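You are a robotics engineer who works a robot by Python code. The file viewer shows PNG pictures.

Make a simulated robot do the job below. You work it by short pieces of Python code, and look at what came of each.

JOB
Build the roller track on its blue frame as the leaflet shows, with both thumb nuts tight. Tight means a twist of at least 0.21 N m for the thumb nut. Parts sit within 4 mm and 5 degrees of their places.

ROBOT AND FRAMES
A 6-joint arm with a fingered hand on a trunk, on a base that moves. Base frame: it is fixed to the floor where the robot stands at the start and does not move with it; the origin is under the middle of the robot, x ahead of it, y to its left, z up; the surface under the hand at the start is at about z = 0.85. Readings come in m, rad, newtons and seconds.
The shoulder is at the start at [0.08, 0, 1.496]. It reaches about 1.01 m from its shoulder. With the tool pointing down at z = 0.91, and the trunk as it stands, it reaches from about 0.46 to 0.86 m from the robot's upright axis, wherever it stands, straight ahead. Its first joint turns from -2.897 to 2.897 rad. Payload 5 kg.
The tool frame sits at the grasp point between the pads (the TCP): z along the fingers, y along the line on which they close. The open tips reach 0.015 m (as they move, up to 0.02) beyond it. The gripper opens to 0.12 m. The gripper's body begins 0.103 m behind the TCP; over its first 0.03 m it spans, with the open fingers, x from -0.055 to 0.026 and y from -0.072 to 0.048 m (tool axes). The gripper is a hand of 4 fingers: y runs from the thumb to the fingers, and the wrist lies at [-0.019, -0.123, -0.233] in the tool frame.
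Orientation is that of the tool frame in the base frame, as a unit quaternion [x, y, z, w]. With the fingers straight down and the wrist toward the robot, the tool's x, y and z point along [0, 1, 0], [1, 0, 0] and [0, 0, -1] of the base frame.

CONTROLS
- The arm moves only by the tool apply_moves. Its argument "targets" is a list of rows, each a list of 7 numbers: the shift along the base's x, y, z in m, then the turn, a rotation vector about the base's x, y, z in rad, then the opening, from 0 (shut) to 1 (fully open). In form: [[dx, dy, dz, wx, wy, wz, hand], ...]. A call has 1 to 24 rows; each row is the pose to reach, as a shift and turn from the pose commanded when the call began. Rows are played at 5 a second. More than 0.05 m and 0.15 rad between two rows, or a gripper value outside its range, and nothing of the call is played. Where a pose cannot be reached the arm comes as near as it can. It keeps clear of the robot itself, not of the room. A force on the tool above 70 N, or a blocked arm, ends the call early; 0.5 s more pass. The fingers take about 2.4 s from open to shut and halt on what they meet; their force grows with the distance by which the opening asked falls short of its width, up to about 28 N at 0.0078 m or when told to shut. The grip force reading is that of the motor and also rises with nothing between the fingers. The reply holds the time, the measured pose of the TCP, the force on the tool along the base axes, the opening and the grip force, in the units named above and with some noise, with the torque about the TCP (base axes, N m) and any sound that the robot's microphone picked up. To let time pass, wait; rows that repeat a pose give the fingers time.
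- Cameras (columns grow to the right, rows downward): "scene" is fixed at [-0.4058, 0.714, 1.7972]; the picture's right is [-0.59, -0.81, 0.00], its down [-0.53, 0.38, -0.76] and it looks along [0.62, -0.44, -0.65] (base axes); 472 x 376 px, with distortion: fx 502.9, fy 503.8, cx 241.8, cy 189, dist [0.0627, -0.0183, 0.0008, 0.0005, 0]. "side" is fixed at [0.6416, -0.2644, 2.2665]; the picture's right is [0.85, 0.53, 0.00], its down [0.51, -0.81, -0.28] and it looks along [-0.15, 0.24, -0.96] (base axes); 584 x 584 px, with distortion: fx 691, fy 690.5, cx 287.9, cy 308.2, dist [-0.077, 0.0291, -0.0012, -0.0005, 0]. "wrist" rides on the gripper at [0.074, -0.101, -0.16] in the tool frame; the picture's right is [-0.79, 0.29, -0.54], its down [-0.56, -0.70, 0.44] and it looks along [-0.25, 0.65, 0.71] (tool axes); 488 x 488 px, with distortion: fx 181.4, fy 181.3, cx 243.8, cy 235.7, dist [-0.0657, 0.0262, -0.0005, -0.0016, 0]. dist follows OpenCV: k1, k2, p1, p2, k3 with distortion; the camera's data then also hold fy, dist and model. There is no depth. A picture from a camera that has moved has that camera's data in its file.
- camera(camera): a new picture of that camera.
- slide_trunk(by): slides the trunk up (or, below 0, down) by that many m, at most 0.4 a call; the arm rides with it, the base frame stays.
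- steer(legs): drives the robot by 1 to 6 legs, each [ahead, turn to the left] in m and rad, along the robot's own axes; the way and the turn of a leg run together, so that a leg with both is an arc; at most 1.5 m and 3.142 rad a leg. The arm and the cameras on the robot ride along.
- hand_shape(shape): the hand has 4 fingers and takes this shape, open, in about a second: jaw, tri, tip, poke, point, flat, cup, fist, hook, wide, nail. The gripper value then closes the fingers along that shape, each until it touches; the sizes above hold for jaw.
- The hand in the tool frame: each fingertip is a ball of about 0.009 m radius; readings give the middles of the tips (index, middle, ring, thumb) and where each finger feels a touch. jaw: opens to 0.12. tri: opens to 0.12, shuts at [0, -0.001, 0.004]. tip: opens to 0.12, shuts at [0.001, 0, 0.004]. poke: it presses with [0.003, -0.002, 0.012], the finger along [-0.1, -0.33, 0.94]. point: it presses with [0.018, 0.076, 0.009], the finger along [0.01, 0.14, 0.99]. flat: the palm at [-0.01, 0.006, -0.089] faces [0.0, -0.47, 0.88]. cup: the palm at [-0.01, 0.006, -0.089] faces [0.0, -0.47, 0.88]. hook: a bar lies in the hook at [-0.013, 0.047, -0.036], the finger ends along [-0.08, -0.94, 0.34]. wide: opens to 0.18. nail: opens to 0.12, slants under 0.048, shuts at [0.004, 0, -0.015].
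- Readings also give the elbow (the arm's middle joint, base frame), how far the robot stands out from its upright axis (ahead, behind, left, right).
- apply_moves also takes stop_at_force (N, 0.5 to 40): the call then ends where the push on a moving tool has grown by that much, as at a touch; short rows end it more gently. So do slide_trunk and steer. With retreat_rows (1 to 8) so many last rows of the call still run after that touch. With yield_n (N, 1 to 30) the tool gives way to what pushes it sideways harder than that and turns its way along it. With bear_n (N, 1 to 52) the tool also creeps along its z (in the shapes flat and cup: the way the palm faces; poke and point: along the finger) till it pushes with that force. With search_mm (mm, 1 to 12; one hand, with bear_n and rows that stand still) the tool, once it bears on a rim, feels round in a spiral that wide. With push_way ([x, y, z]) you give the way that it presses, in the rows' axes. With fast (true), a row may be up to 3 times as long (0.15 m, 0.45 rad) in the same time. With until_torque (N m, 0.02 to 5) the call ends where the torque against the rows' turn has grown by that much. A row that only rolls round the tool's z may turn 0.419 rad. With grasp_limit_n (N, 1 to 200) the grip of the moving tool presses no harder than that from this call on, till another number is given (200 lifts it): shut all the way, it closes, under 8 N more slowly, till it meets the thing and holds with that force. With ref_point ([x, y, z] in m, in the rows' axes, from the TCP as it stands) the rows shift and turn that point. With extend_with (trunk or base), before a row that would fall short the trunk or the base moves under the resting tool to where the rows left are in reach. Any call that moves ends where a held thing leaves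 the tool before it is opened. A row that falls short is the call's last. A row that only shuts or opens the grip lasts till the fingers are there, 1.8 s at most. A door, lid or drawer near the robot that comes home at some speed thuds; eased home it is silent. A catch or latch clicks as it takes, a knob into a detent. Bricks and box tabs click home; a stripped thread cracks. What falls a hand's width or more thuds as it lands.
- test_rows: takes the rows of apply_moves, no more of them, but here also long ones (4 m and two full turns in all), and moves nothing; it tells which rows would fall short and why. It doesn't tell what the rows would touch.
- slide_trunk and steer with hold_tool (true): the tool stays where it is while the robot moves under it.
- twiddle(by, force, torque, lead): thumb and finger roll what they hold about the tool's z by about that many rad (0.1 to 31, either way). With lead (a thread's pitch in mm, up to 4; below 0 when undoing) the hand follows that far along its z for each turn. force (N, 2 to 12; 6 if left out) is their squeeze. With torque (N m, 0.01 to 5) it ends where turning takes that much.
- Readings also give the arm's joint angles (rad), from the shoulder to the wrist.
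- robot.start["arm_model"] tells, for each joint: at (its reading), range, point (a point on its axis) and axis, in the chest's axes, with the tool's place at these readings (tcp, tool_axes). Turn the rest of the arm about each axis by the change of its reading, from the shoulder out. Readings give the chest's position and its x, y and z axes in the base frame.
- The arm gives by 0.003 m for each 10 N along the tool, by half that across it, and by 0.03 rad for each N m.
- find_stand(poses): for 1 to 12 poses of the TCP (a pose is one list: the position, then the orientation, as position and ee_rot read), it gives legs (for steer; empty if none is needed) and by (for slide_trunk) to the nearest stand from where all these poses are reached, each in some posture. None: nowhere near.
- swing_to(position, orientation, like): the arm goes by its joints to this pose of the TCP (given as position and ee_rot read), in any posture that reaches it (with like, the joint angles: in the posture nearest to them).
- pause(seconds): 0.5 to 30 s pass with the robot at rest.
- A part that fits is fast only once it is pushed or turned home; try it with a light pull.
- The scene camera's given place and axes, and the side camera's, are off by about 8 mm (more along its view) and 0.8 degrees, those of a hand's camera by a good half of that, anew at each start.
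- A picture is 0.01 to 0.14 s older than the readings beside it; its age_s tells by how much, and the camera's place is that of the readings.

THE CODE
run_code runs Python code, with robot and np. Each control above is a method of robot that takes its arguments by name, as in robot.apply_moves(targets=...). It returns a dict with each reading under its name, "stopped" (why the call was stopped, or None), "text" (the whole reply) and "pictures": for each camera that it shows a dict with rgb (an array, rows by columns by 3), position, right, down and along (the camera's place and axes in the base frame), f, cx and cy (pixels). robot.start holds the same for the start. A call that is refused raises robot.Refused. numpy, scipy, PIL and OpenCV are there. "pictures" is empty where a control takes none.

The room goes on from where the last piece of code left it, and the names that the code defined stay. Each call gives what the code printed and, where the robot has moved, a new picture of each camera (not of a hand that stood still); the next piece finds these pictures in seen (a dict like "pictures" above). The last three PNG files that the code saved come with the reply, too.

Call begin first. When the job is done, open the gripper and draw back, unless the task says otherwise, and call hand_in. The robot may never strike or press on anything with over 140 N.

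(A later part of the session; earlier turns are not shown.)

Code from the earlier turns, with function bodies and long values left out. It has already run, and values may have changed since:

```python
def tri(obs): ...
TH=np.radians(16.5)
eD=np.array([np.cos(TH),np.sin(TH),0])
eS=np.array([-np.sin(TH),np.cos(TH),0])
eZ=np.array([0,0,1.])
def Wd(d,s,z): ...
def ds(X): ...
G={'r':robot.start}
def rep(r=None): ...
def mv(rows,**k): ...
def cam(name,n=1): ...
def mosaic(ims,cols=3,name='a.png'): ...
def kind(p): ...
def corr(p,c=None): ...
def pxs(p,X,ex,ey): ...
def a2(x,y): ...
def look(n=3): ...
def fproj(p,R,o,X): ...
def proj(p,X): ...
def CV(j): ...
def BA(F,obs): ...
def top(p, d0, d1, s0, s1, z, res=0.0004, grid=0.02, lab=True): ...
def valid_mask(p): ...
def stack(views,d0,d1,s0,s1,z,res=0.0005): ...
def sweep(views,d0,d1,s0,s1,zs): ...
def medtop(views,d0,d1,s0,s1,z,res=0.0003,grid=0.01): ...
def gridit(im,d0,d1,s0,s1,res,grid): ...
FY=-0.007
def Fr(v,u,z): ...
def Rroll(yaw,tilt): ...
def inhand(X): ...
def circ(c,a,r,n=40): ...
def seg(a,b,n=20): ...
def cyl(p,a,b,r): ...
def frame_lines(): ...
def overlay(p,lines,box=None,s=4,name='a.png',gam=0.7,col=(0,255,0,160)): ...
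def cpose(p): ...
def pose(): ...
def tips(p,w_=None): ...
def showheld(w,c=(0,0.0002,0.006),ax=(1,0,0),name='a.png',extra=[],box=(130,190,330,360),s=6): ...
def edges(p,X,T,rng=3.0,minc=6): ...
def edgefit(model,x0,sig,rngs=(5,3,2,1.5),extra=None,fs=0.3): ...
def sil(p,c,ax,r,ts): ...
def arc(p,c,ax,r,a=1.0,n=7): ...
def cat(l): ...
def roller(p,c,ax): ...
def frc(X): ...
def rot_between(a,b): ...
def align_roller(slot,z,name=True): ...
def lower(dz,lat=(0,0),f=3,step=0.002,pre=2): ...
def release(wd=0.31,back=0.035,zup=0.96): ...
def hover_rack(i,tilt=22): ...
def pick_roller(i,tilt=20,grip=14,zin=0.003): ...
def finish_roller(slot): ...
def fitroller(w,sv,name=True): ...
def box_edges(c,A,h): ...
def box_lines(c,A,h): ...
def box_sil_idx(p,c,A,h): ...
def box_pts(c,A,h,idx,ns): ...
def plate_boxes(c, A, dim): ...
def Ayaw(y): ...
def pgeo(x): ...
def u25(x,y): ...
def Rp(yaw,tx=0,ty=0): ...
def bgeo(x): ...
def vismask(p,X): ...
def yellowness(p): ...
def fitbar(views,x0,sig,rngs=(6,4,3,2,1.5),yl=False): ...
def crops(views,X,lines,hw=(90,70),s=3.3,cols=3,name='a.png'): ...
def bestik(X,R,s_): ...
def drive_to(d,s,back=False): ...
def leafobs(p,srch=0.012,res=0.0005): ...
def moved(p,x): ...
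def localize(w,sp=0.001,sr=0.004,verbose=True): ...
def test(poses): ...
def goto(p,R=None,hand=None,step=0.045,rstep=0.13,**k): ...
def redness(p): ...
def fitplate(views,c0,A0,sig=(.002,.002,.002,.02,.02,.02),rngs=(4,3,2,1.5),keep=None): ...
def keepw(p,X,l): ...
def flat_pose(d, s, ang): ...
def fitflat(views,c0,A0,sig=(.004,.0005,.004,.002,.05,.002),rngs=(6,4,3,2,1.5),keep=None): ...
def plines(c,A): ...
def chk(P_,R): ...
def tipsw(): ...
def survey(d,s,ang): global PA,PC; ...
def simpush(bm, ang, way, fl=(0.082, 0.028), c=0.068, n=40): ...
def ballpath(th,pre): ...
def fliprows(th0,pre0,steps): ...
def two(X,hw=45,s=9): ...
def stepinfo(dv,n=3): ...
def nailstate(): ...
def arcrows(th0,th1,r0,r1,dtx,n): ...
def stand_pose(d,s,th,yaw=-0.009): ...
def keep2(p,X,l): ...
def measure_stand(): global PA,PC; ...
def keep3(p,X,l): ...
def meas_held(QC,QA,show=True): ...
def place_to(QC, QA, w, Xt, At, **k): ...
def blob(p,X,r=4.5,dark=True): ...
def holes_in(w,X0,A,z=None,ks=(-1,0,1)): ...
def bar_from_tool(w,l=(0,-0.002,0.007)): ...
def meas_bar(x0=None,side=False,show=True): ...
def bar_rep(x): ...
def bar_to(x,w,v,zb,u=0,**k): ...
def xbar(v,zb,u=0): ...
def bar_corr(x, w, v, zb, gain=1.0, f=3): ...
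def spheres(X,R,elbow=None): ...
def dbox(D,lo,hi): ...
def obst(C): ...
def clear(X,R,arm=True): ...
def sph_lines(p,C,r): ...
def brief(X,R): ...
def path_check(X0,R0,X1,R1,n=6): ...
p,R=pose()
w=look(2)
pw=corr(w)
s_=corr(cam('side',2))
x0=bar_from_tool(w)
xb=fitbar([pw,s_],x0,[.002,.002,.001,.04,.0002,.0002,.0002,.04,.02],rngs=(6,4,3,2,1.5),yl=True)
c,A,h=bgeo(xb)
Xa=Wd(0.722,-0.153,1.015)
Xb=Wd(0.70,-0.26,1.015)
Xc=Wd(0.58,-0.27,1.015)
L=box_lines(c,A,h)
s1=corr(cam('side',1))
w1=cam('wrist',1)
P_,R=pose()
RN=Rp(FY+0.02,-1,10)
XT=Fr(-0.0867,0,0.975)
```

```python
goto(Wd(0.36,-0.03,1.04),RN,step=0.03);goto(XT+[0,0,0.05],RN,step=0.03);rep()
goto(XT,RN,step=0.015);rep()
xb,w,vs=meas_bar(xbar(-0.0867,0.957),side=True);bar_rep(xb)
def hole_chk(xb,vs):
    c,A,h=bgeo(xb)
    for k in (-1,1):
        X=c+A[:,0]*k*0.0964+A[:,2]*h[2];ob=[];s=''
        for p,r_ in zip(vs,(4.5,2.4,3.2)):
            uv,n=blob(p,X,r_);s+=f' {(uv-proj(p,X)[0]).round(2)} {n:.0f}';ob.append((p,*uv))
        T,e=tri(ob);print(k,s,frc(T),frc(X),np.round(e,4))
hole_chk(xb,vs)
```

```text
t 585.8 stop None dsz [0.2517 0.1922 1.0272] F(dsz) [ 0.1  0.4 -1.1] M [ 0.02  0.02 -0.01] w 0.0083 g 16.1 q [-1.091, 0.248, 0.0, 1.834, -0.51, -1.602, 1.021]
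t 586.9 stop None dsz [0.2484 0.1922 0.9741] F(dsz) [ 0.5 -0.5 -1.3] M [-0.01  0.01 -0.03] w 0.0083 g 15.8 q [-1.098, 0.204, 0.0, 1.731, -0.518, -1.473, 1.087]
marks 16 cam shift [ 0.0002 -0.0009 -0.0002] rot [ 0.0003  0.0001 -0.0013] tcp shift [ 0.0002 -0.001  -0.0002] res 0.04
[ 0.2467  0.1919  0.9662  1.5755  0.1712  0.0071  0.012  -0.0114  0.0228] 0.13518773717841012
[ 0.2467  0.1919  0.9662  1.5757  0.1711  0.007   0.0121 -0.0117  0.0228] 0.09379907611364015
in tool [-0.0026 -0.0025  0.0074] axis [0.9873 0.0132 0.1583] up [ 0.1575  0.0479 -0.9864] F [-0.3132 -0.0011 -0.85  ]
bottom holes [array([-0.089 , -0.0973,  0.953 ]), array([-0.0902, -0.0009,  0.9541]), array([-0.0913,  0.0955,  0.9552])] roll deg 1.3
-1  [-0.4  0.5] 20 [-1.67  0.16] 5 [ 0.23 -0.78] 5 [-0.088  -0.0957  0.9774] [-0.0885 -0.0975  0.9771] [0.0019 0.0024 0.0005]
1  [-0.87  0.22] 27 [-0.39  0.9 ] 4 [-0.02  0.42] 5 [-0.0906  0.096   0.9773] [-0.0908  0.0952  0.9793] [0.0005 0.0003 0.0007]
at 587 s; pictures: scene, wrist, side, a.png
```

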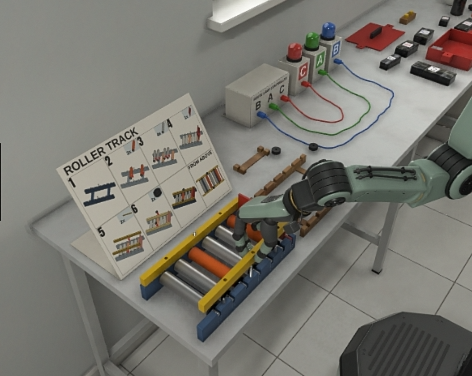

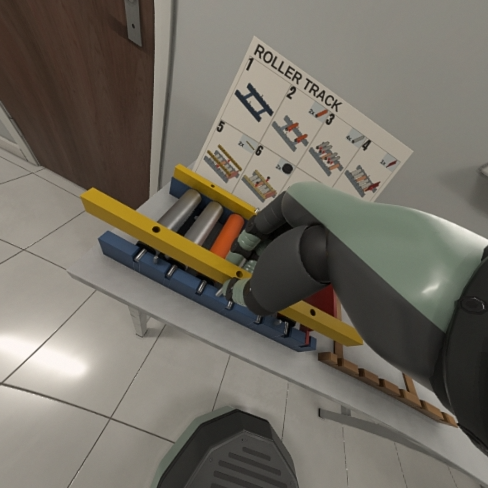

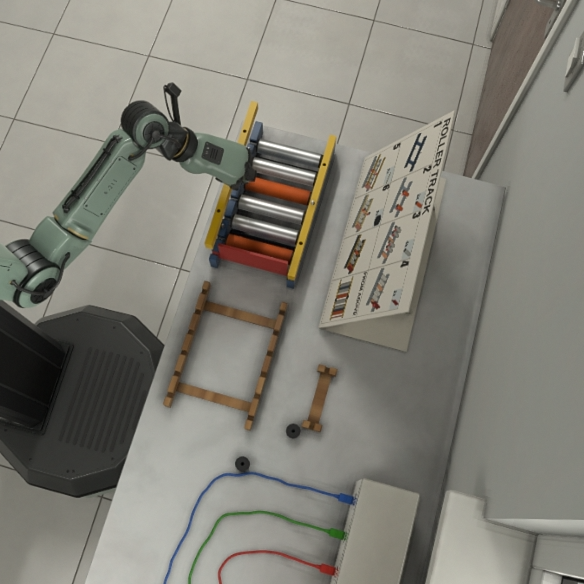

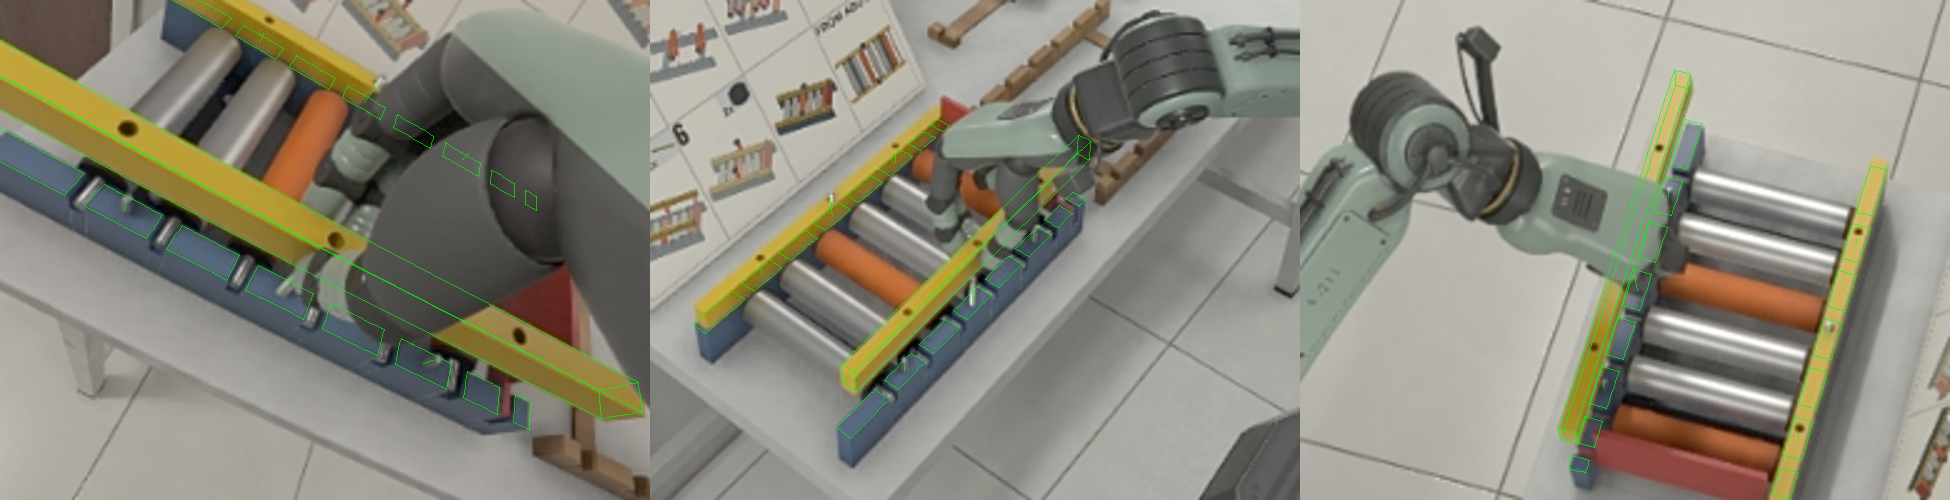

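```python
def occl(p,X,w):
    # hidden by the ball model of the hand?
    C,r=spheres(w['tcp'],w['R']);r=r.copy();r[14:18]*=0.85
    o=p['position'];d=X-o;L=np.linalg.norm(d,axis=1);d=d/L[:,None];m=np.zeros(len(X),bool)
    for c,rr in zip(C,r):
        t=d@(c-o);m|=(np.linalg.norm(np.cross(d,c-o),axis=1)<rr+0.004)&(t<L+0.01)
    return m
def fitbar2(views,w,x0,sig=(.003,.003,.003,.04,.0002,.0002,.0002,.04,.05),rngs=(5,3,2,1.5)):
    x0=np.array(x0,float);vs=[yellowness(p) for p in views];xs=x0.copy()
    for rep_ in range(3):
        IDX=[box_sil_idx(p,*bgeo(x0)) for p in vs];MK=[]
        for p,ix in zip(vs,IDX):
            X=cat(box_pts(*bgeo(x0),ix,(14,2,2)))[0];MK.append(vismask(p,X) if kind(p)=='wrist' else ~occl(p,X,w))
        def hp(x,k):
            c,A,h=bgeo(x);return c+A[:,0]*k*0.0964+A[:,2]*0.012
        HO=[]
        for p in views:
            for k in (-1,1):
                X=hp(x0,k)
                if kind(p)!='wrist' and occl(p,X[None],w)[0]: continue
                uv,n=blob(p,X,{'wrist':5,'scene':2.8,'side':3.3}[kind(p)]);HO.append((p,k,uv))
        def model(x):
            o=[]
            for p,ix,mk in zip(vs,IDX,MK):
                if mk.sum()==0: continue
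                X,T=cat(box_pts(*bgeo(x),ix,(14,2,2)));o.append((p,X[mk],T[mk]))
            return o
        ex=lambda x:np.concatenate([(proj(p,hp(x,k))[0]-uv)/0.2 for p,k,uv in HO])
        x0,e=edgefit(model,x0,np.array(sig),rngs,extra=ex);rngs=rngs[-3:];x0[4:7]=xs[4:7]
    print(x0,round(e,3),[(kind(p)[:2],k,(proj(p,hp(x0,k))[0]-uv).round(1).tolist()) for p,k,uv in HO]);return x0
x0=xb.copy();x0[4:7]=[0.1712,0.0071,0.0118]
xb=fitbar2(vs,w,x0);bar_rep(xb)
crops(vs[:2],bgeo(xb)[0],box_lines(*bgeo(xb)),hw=(75,60),s=6,cols=2)
```

```text
[ 0.2467  0.1927  0.9659  1.5737  0.1712  0.0071  0.0118 -0.0053  0.0026] 0.218 [('wr', -1, [-0.0, -0.5]), ('wr', 1, [0.1, -0.0]), ('sc', 1, [0.1, -0.3]), ('si', -1, [-0.3, 0.3]), ('si', 1, [0.2, -0.5])]
bottom holes [array([-0.0889, -0.0966,  0.9535]), array([-0.0899, -0.0002,  0.9541]), array([-0.0908,  0.0962,  0.9546])] roll deg 0.2
at 587 s; pictures: a.png
```

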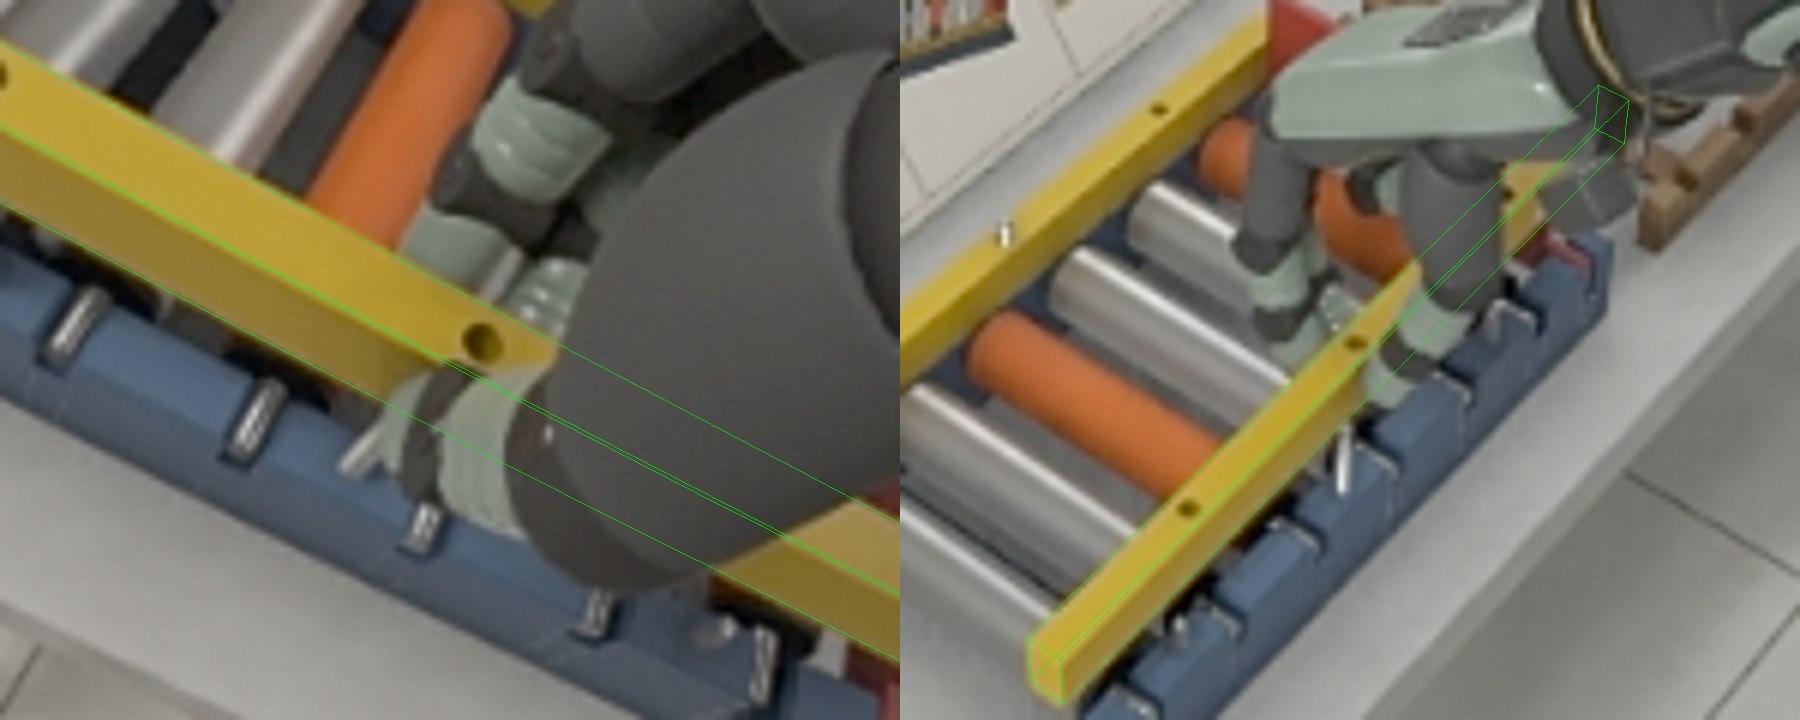

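```python
def meas_bar2(x0,show=True):
    w=look(2);vs=[localize(w),corr(cam('scene',2)),corr(cam('side',2))]
    x=fitbar2(vs,w,x0);bar_rep(x);c,A,h=bgeo(x);print('F',ds(G['r']['mean force']).round(1))
    if show: crops(vs,c,box_lines(c,A,h)+frame_lines(),hw=(100,90),s=3.2,cols=3)
    return x,w,vs
bar_corr(xb,w,-0.0867,0.955)
lower(0.019,f=3,step=0.003)
xb,w,vs=meas_bar2(xbar(-0.0867,0.936))
```

```text
dT 0.0031398599911099654 0.0002813479981486929 0.0009504390294533283 rv [-0.0053 -0.0026 -0.0099]
t 588.2 stop None dsz [0.2508 0.1922 0.9763] F(dsz) [ 0.1 -0.1 -0.8] M [-0.01  0.01 -0.02] w 0.008 g 15.8 q [-1.096, 0.209, 0.0, 1.726, -0.524, -1.475, 1.096]
t 589.9 stop None dsz [0.2513 0.1924 0.9575] F(dsz) [-0.1 -0.6 -0.8] M [-0.01  0.01 -0.01] w 0.008 g 16.4 q [-1.096, 0.201, 0.0, 1.682, -0.525, -1.429, 1.121]
marks 16 cam shift [-0.0001  0.0001 -0.0004] rot [-0.001   0.001   0.0009] tcp shift [-0.0002  0.     -0.0005] res 0.03
[ 0.2491  0.1935  0.949   1.5627  0.1712  0.0071  0.0118 -0.0041  0.0319] 0.114 [('wr', -1, [-0.2, -0.7]), ('wr', 1, [0.1, -0.6]), ('sc', 1, [0.0, -0.1]), ('si', -1, [-0.1, 0.1]), ('si', 1, [-0.0, -0.5])]
bottom holes [array([-0.088 , -0.0958,  0.9368]), array([-0.0878,  0.0006,  0.9372]), array([-0.0877,  0.097 ,  0.9376])] roll deg 1.8
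F [-0.1  0.2 -1.2]
at 590 s; pictures: scene, wrist, side, a.png
```

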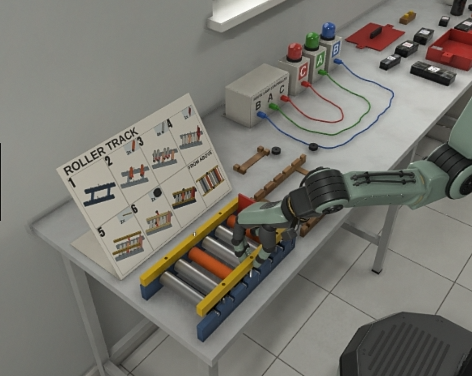

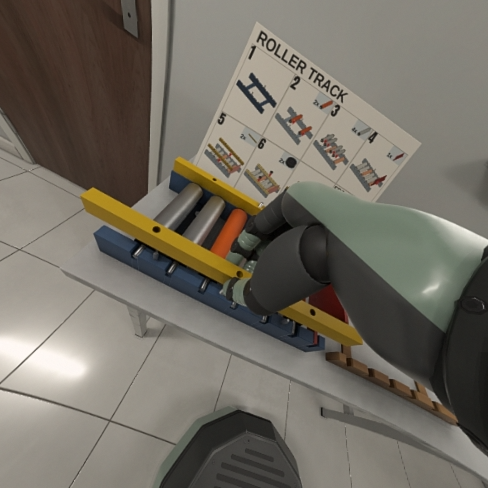

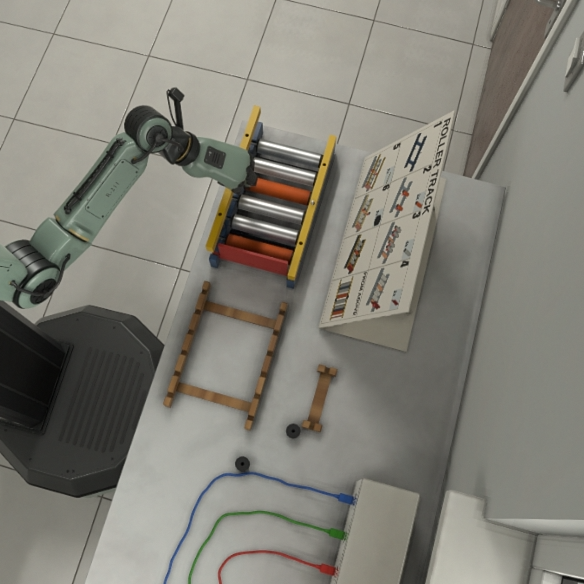

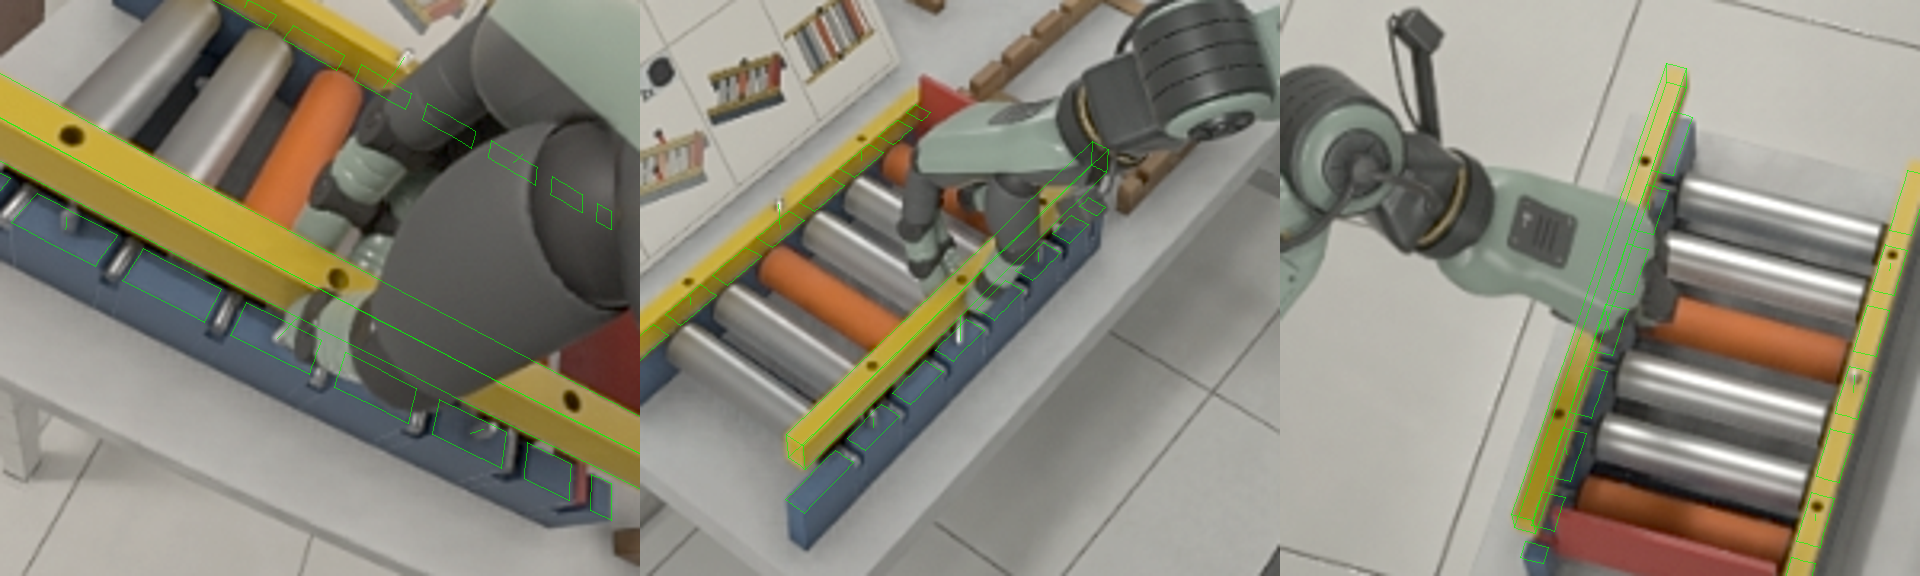

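```python
bar_corr(xb,w,-0.0867,0.936,gain=0.7)
xb,w,vs=meas_bar2(xbar(-0.0867,0.936),show=False)
c,A,h=bgeo(xb);b=frc(c-A[:,2]*h[2])
z0=w['tcp'][2]
lower(0.021,lat=(-0.0867-b[0],-b[1]),f=2.5,step=0.0015)
dz=z0-pose()[0][2];print('went',dz)
xb,w,vs=meas_bar2(xbar(-0.0867,b[2]-dz))
```

```text
dT 0.0006940738997887763 -0.0005574455796294281 -0.0011579975425468814 rv [-0.0031 -0.0223  0.0007]
t 591.2 stop None dsz [0.2542 0.191  0.9548] F(dsz) [-0.1 -0.5 -0.9] M [0.03 0.01 0.  ] w 0.0074 g 16.1 q [-1.101, 0.199, 0.0, 1.676, -0.545, -1.422, 1.126]
marks 16 cam shift [ 0.0001 -0.0007 -0.0006] rot [-0.0016  0.0013 -0.0007] tcp shift [-0.0001 -0.001  -0.0007] res 0.04
[0.2506 0.1928 0.9474 1.563  0.1712 0.0071 0.0118 0.0014 0.0133] 0.088 [('wr', -1, [-0.4, -0.7]), ('wr', 1, [0.2, -0.5]), ('sc', 1, [-0.0, -0.1]), ('si', -1, [-0.1, 0.0]), ('si', 1, [-0.1, -0.6])]
bottom holes [array([-0.0863, -0.0965,  0.9358]), array([-0.0862, -0.0001,  0.9356]), array([-0.0861,  0.0963,  0.9355])] roll deg 0.8
F [ 0.3  0.1 -1.4]
t 595.0 stop None dsz [0.2529 0.1918 0.9347] F(dsz) [-0.7  0.5  0.1] M [0.   0.   0.01] w 0.0074 g 16.0 q [-1.103, 0.19, 0.0, 1.623, -0.552, -1.37, 1.161]
went 0.023325993127802036
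marks 16 cam shift [-0.0007  0.0003  0.    ] rot [-0.0003 -0.0008  0.0002] tcp shift [-0.0006  0.0003  0.0001] res 0.04
[0.25   0.1929 0.9257 1.5623 0.1712 0.0071 0.0118 0.0028 0.014 ] 0.077 [('wr', -1, [-0.0, -0.7]), ('wr', 1, [-0.0, -0.8]), ('sc', 1, [0.1, -0.2]), ('si', -1, [-0.1, -0.0]), ('si', 1, [-0.0, -0.5])]
bottom holes [array([-0.0869, -0.0964,  0.9142]), array([-0.0868, -0.    ,  0.914 ]), array([-0.0867,  0.0964,  0.9137])] roll deg 0.8
F [ 0.   0.3 -0.8]
at 596 s; pictures: scene, wrist, side, a.png
```

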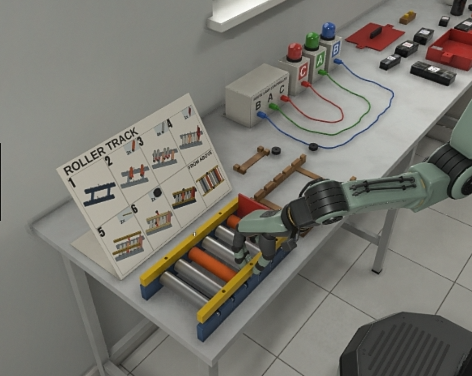

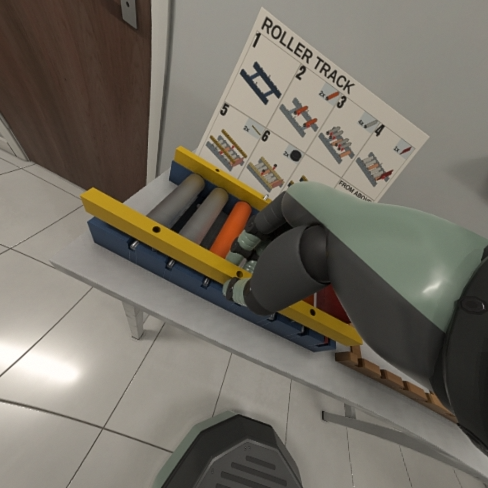

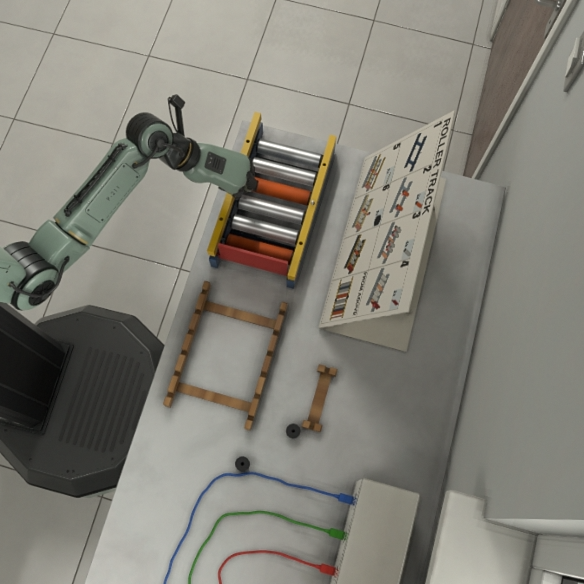

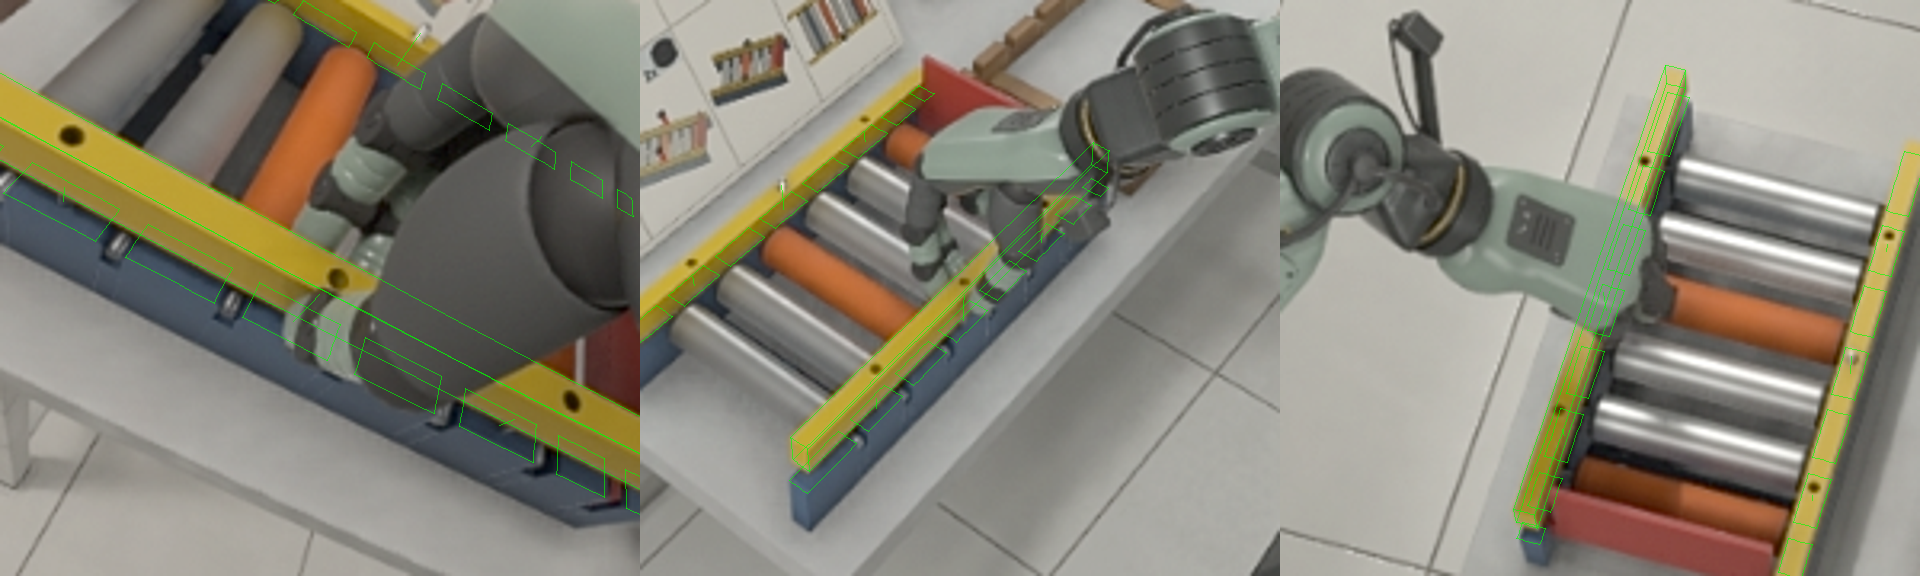

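```python
z0=w['tcp'][2]
lower(0.021,f=4,step=0.001)
dz=z0-pose()[0][2];print('went',dz,G['r'].get('touch'))
xb,w,vs=meas_bar2(xbar(-0.0867,0.914-dz))
```

```text
t 600.5 stop stopped in row 21: the force on the tool changed by as much as was asked; the commanded pose now lies on the row's line, as far along as the tool got dsz [0.252  0.1921 0.9157] F(dsz) [ 1.1 -0.2  1.8] M [ 0.06  0.03 -0.01] w 0.0093 g 15.8 q [-1.105, 0.185, 0.0, 1.574, -0.564, -1.326, 1.194]
went 0.01871262832549392 [[0.0106, 0.0047, 0.0033], [-0.0111, 0.0049, 0.005], None, [-0.0008, -0.0103, 0.0043]]
marks 16 cam shift [-0.0001 -0.0003 -0.0002] rot [0.0007 0.0006 0.0004] tcp shift [-0.0002 -0.0002 -0.0003] res 0.04
[0.2498 0.1931 0.908  1.5671 0.1712 0.0071 0.0118 0.0007 0.0632] 0.095 [('wr', -1, [0.4, -0.8]), ('wr', 1, [0.1, -1.2]), ('sc', 1, [-0.1, -0.1]), ('si', -1, [-0.1, -0.0]), ('si', 1, [0.0, -0.6])]
bottom holes [array([-0.0873, -0.0962,  0.8963]), array([-0.0876,  0.0002,  0.8962]), array([-0.0879,  0.0966,  0.8962])] roll deg 3.6
F [0.3 0.3 1.1]
at 601 s; pictures: scene, wrist, side, a.png
```

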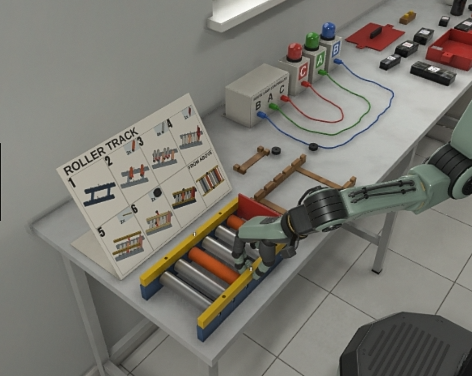

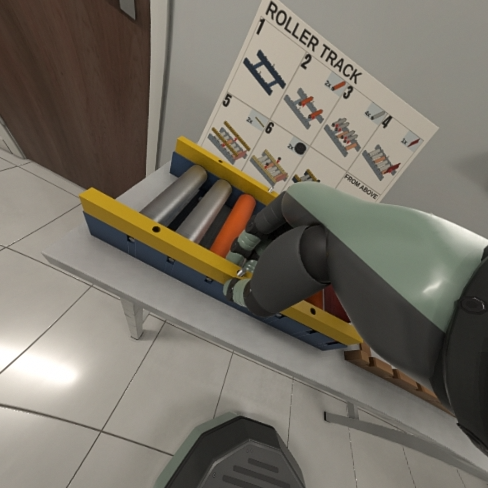

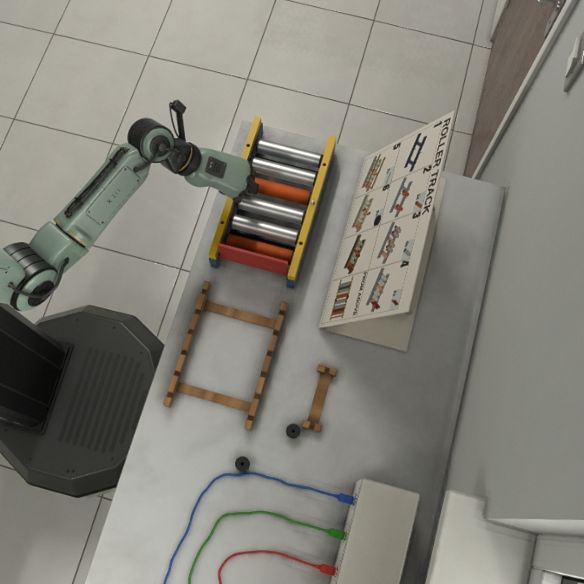

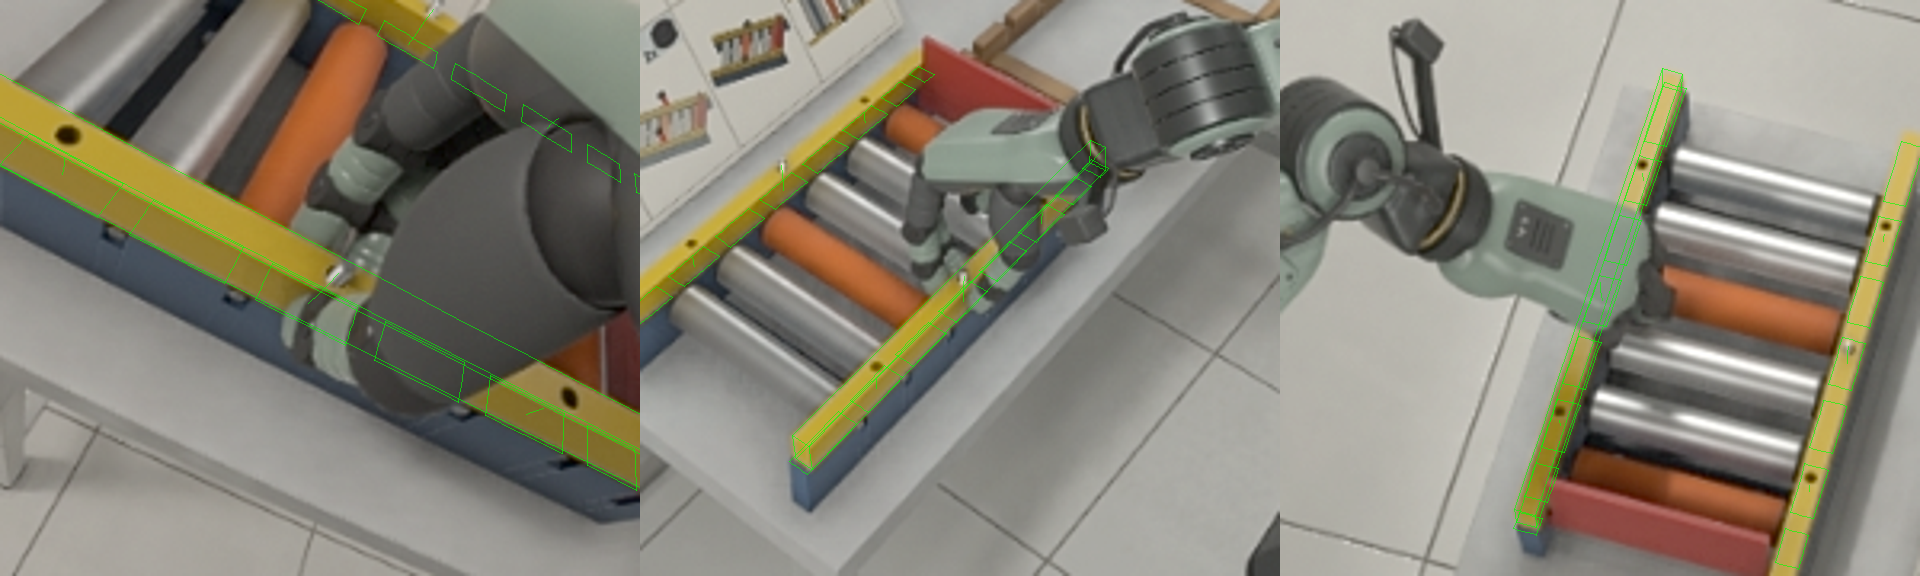

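```python
mv([[0,0,0,0,0,0,0.16]]*3);rep()
release(wd=0.24,back=0.04,zup=0.99)
xb,w,vs=meas_bar2(xbar(-0.0867,0.8965),show=False)
crops(vs[:2],Fr(-0.06,0.02,0.9),[],hw=(110,85),s=4.4,cols=2)
```

```text
t 602.8 stop None dsz [0.252  0.1921 0.9155] F(dsz) [-0.6 -0.6 -0.1] M [ 0.03 -0.02  0.01] w 0.0189 g 0.0 q [-1.105, 0.185, 0.0, 1.573, -0.564, -1.325, 1.194]
t 603.8 stop None dsz [0.252  0.1921 0.9154] F(dsz) [-0.5  0.6 -0.9] M [ 0.02  0.02 -0.01] w 0.0286 g 0.1 q [-1.105, 0.185, 0.0, 1.573, -0.564, -1.325, 1.194]
t 606.0 stop None dsz [0.2498 0.1853 0.9549] F(dsz) [-0.1 -0.8 -0.9] M [-0.02  0.01 -0.02] w 0.0286 g 0.1 q [-1.103, 0.182, 0.0, 1.695, -0.55, -1.424, 1.127]
marks 16 cam shift [ 0.0003  0.0003 -0.0001] rot [ 0.0004 -0.0003  0.0014] tcp shift [ 0.0004  0.0005 -0.0001] res 0.03
[0.2496 0.1931 0.9088 1.5663 0.1712 0.0071 0.0118 0.0053 0.0809] 0.138 [('wr', -1, [5.1, 1.2]), ('wr', 1, [0.0, -1.2]), ('sc', 1, [-0.1, -0.3]), ('si', -1, [0.1, -0.2])]
bottom holes [array([-0.0877, -0.0963,  0.8976]), array([-0.0879,  0.0001,  0.8971]), array([-0.0882,  0.0965,  0.8966])] roll deg 4.6
F [-0.  -0.1 -0.1]
at 607 s; pictures: scene, wrist, side, a.png
```

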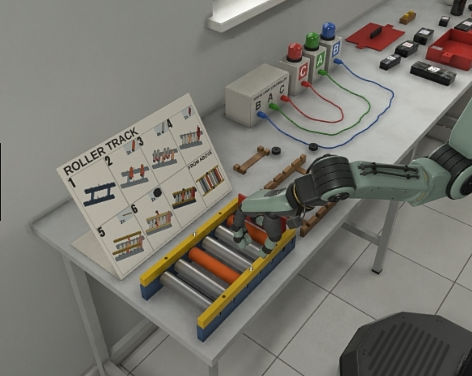

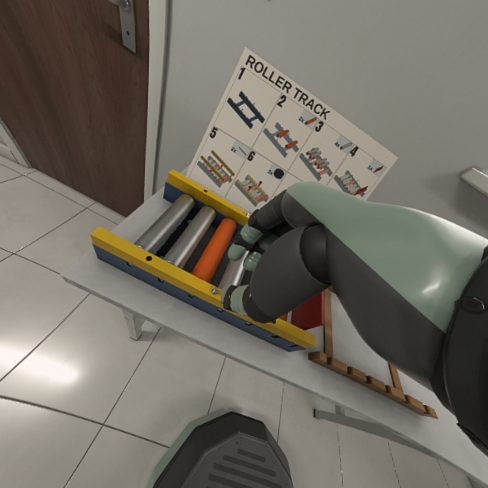

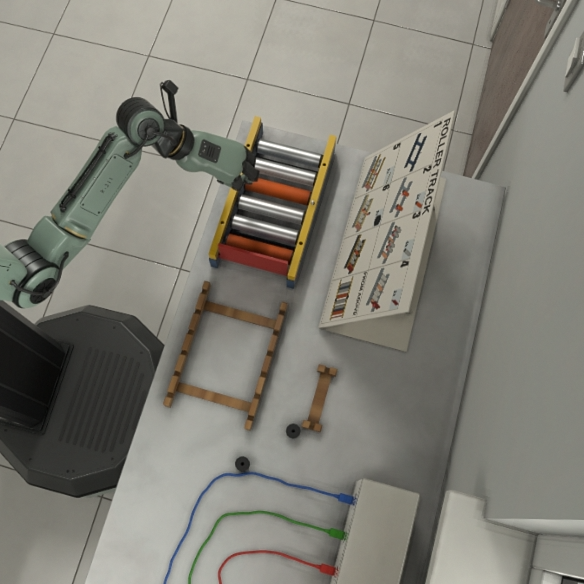

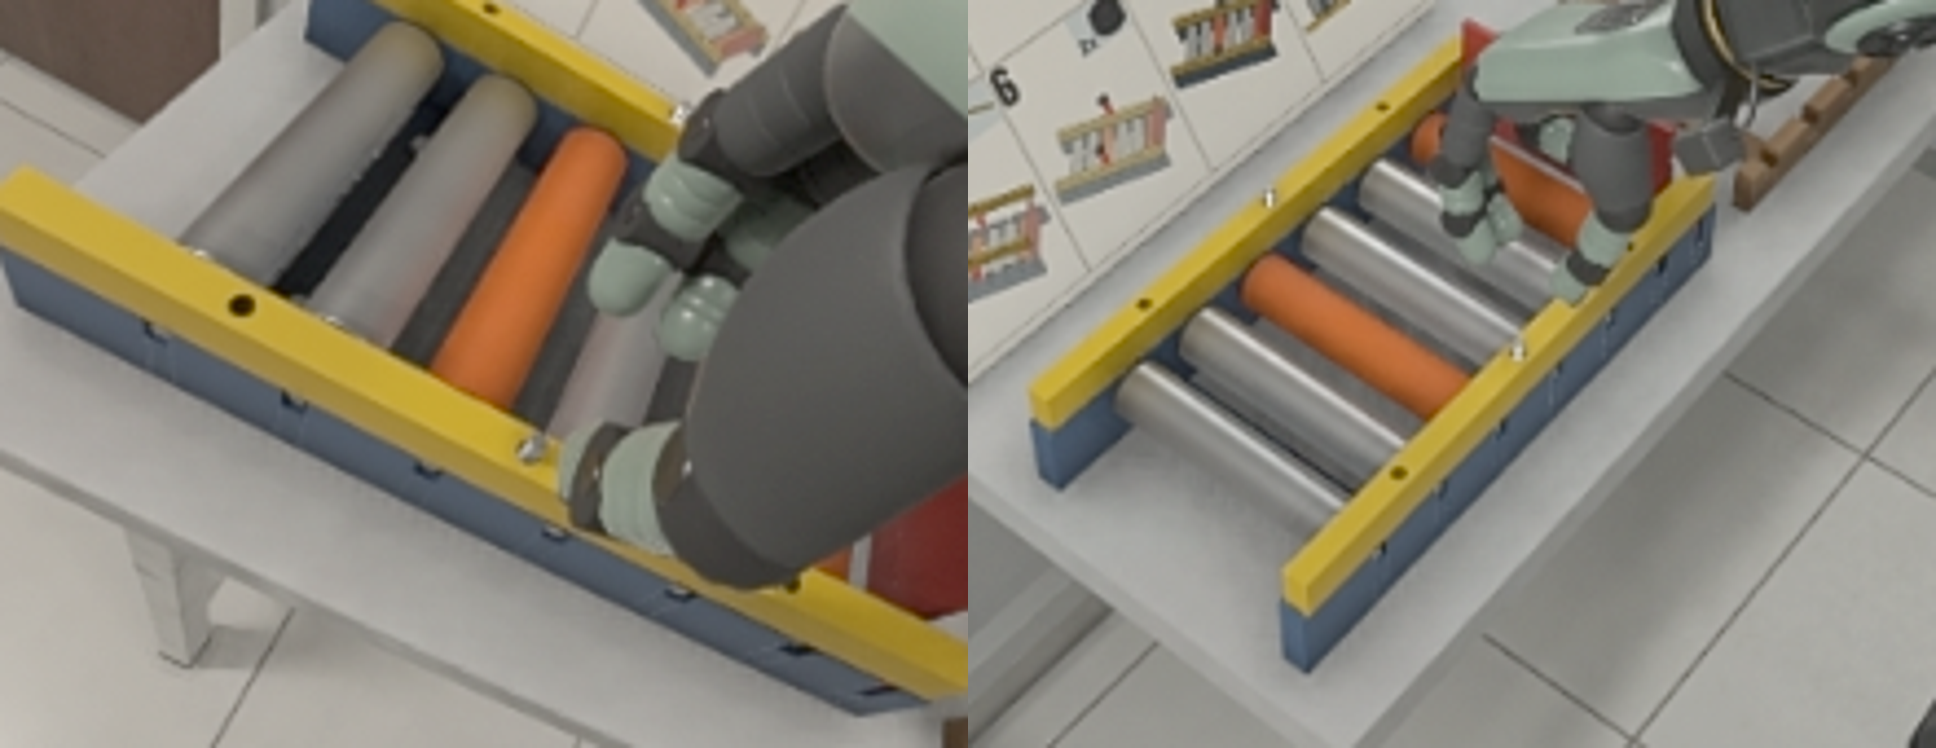

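```python
p,R=pose();goto(np.r_[p[:2],1.04],None,step=0.02)
goto(Wd(0.38,-0.1,1.04),Rp(0));goto(Wd(0.43,-0.372,0.96),Rp(0));rep()
G['r']=robot.hand_shape(shape='nail');G['hand']=1.0
for h in (0.45,0.36,0.30,0.24,0.2,0.33):
    r=mv([[0,0,0,0,0,0,h]]*3);print(h,r['width'],r['fingertips'][0],r['fingertips'][3])
w=look(3);pw=corr(w);c_=corr(cam('scene',3));s_=corr(cam('side',3))
def nut_lines(c,r=0.014,h=0.012,ax=eZ):
    a=np.cross(ax,eS);a/=np.linalg.norm(a);b=np.cross(ax,a);T=np.linspace(0,2*np.pi,40)
    return [np.array([c+ax*z+rr*(a*np.cos(t)+b*np.sin(t)) for t in T]) for z,rr in ((0,r),(h,r),(h,0.003))]
N2=Wd(0.43,-0.372,0.85);N1=Wd(0.510,-0.283,0.85)
ims=[]
for X in (N2,N1):
    for p in (pw,c_,s_):
        uv=proj(p,X+[0,0,.006])[0].astype(int);ims.append(overlay(p,nut_lines(X),(uv[0]-25,uv[1]-25,uv[0]+25,uv[1]+25),11,None))
mosaic(ims,3)
```

```text
t 613.0 stop None dsz [ 0.4308 -0.3711  0.9606] F(dsz) [-0.2  0.4  0.2] M [-0.03 -0.01 -0.01] w 0.0286 g 0.1 q [0.321, 0.075, 0.0, 1.883, 0.183, -1.337, -0.281]
0.45 0.0539 [0.001, 0.0357, -0.0102] [0.0012, -0.0369, -0.0108]
0.36 0.0423 [0.0032, 0.0296, -0.0153] [0.003, -0.032, -0.016]
0.3 0.0355 [0.0034, 0.0269, -0.0152] [0.003, -0.0286, -0.0161]
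0.24 0.0291 [0.0031, 0.0229, -0.0149] [0.0035, -0.025, -0.0166]
0.2 0.0241 [0.0037, 0.0212, -0.0151] [0.0031, -0.0221, -0.0172]
0.33 0.0389 [0.0038, 0.0294, -0.0148] [0.0025, -0.0299, -0.0161]
at 622 s; pictures: scene, wrist, side, a.png
```

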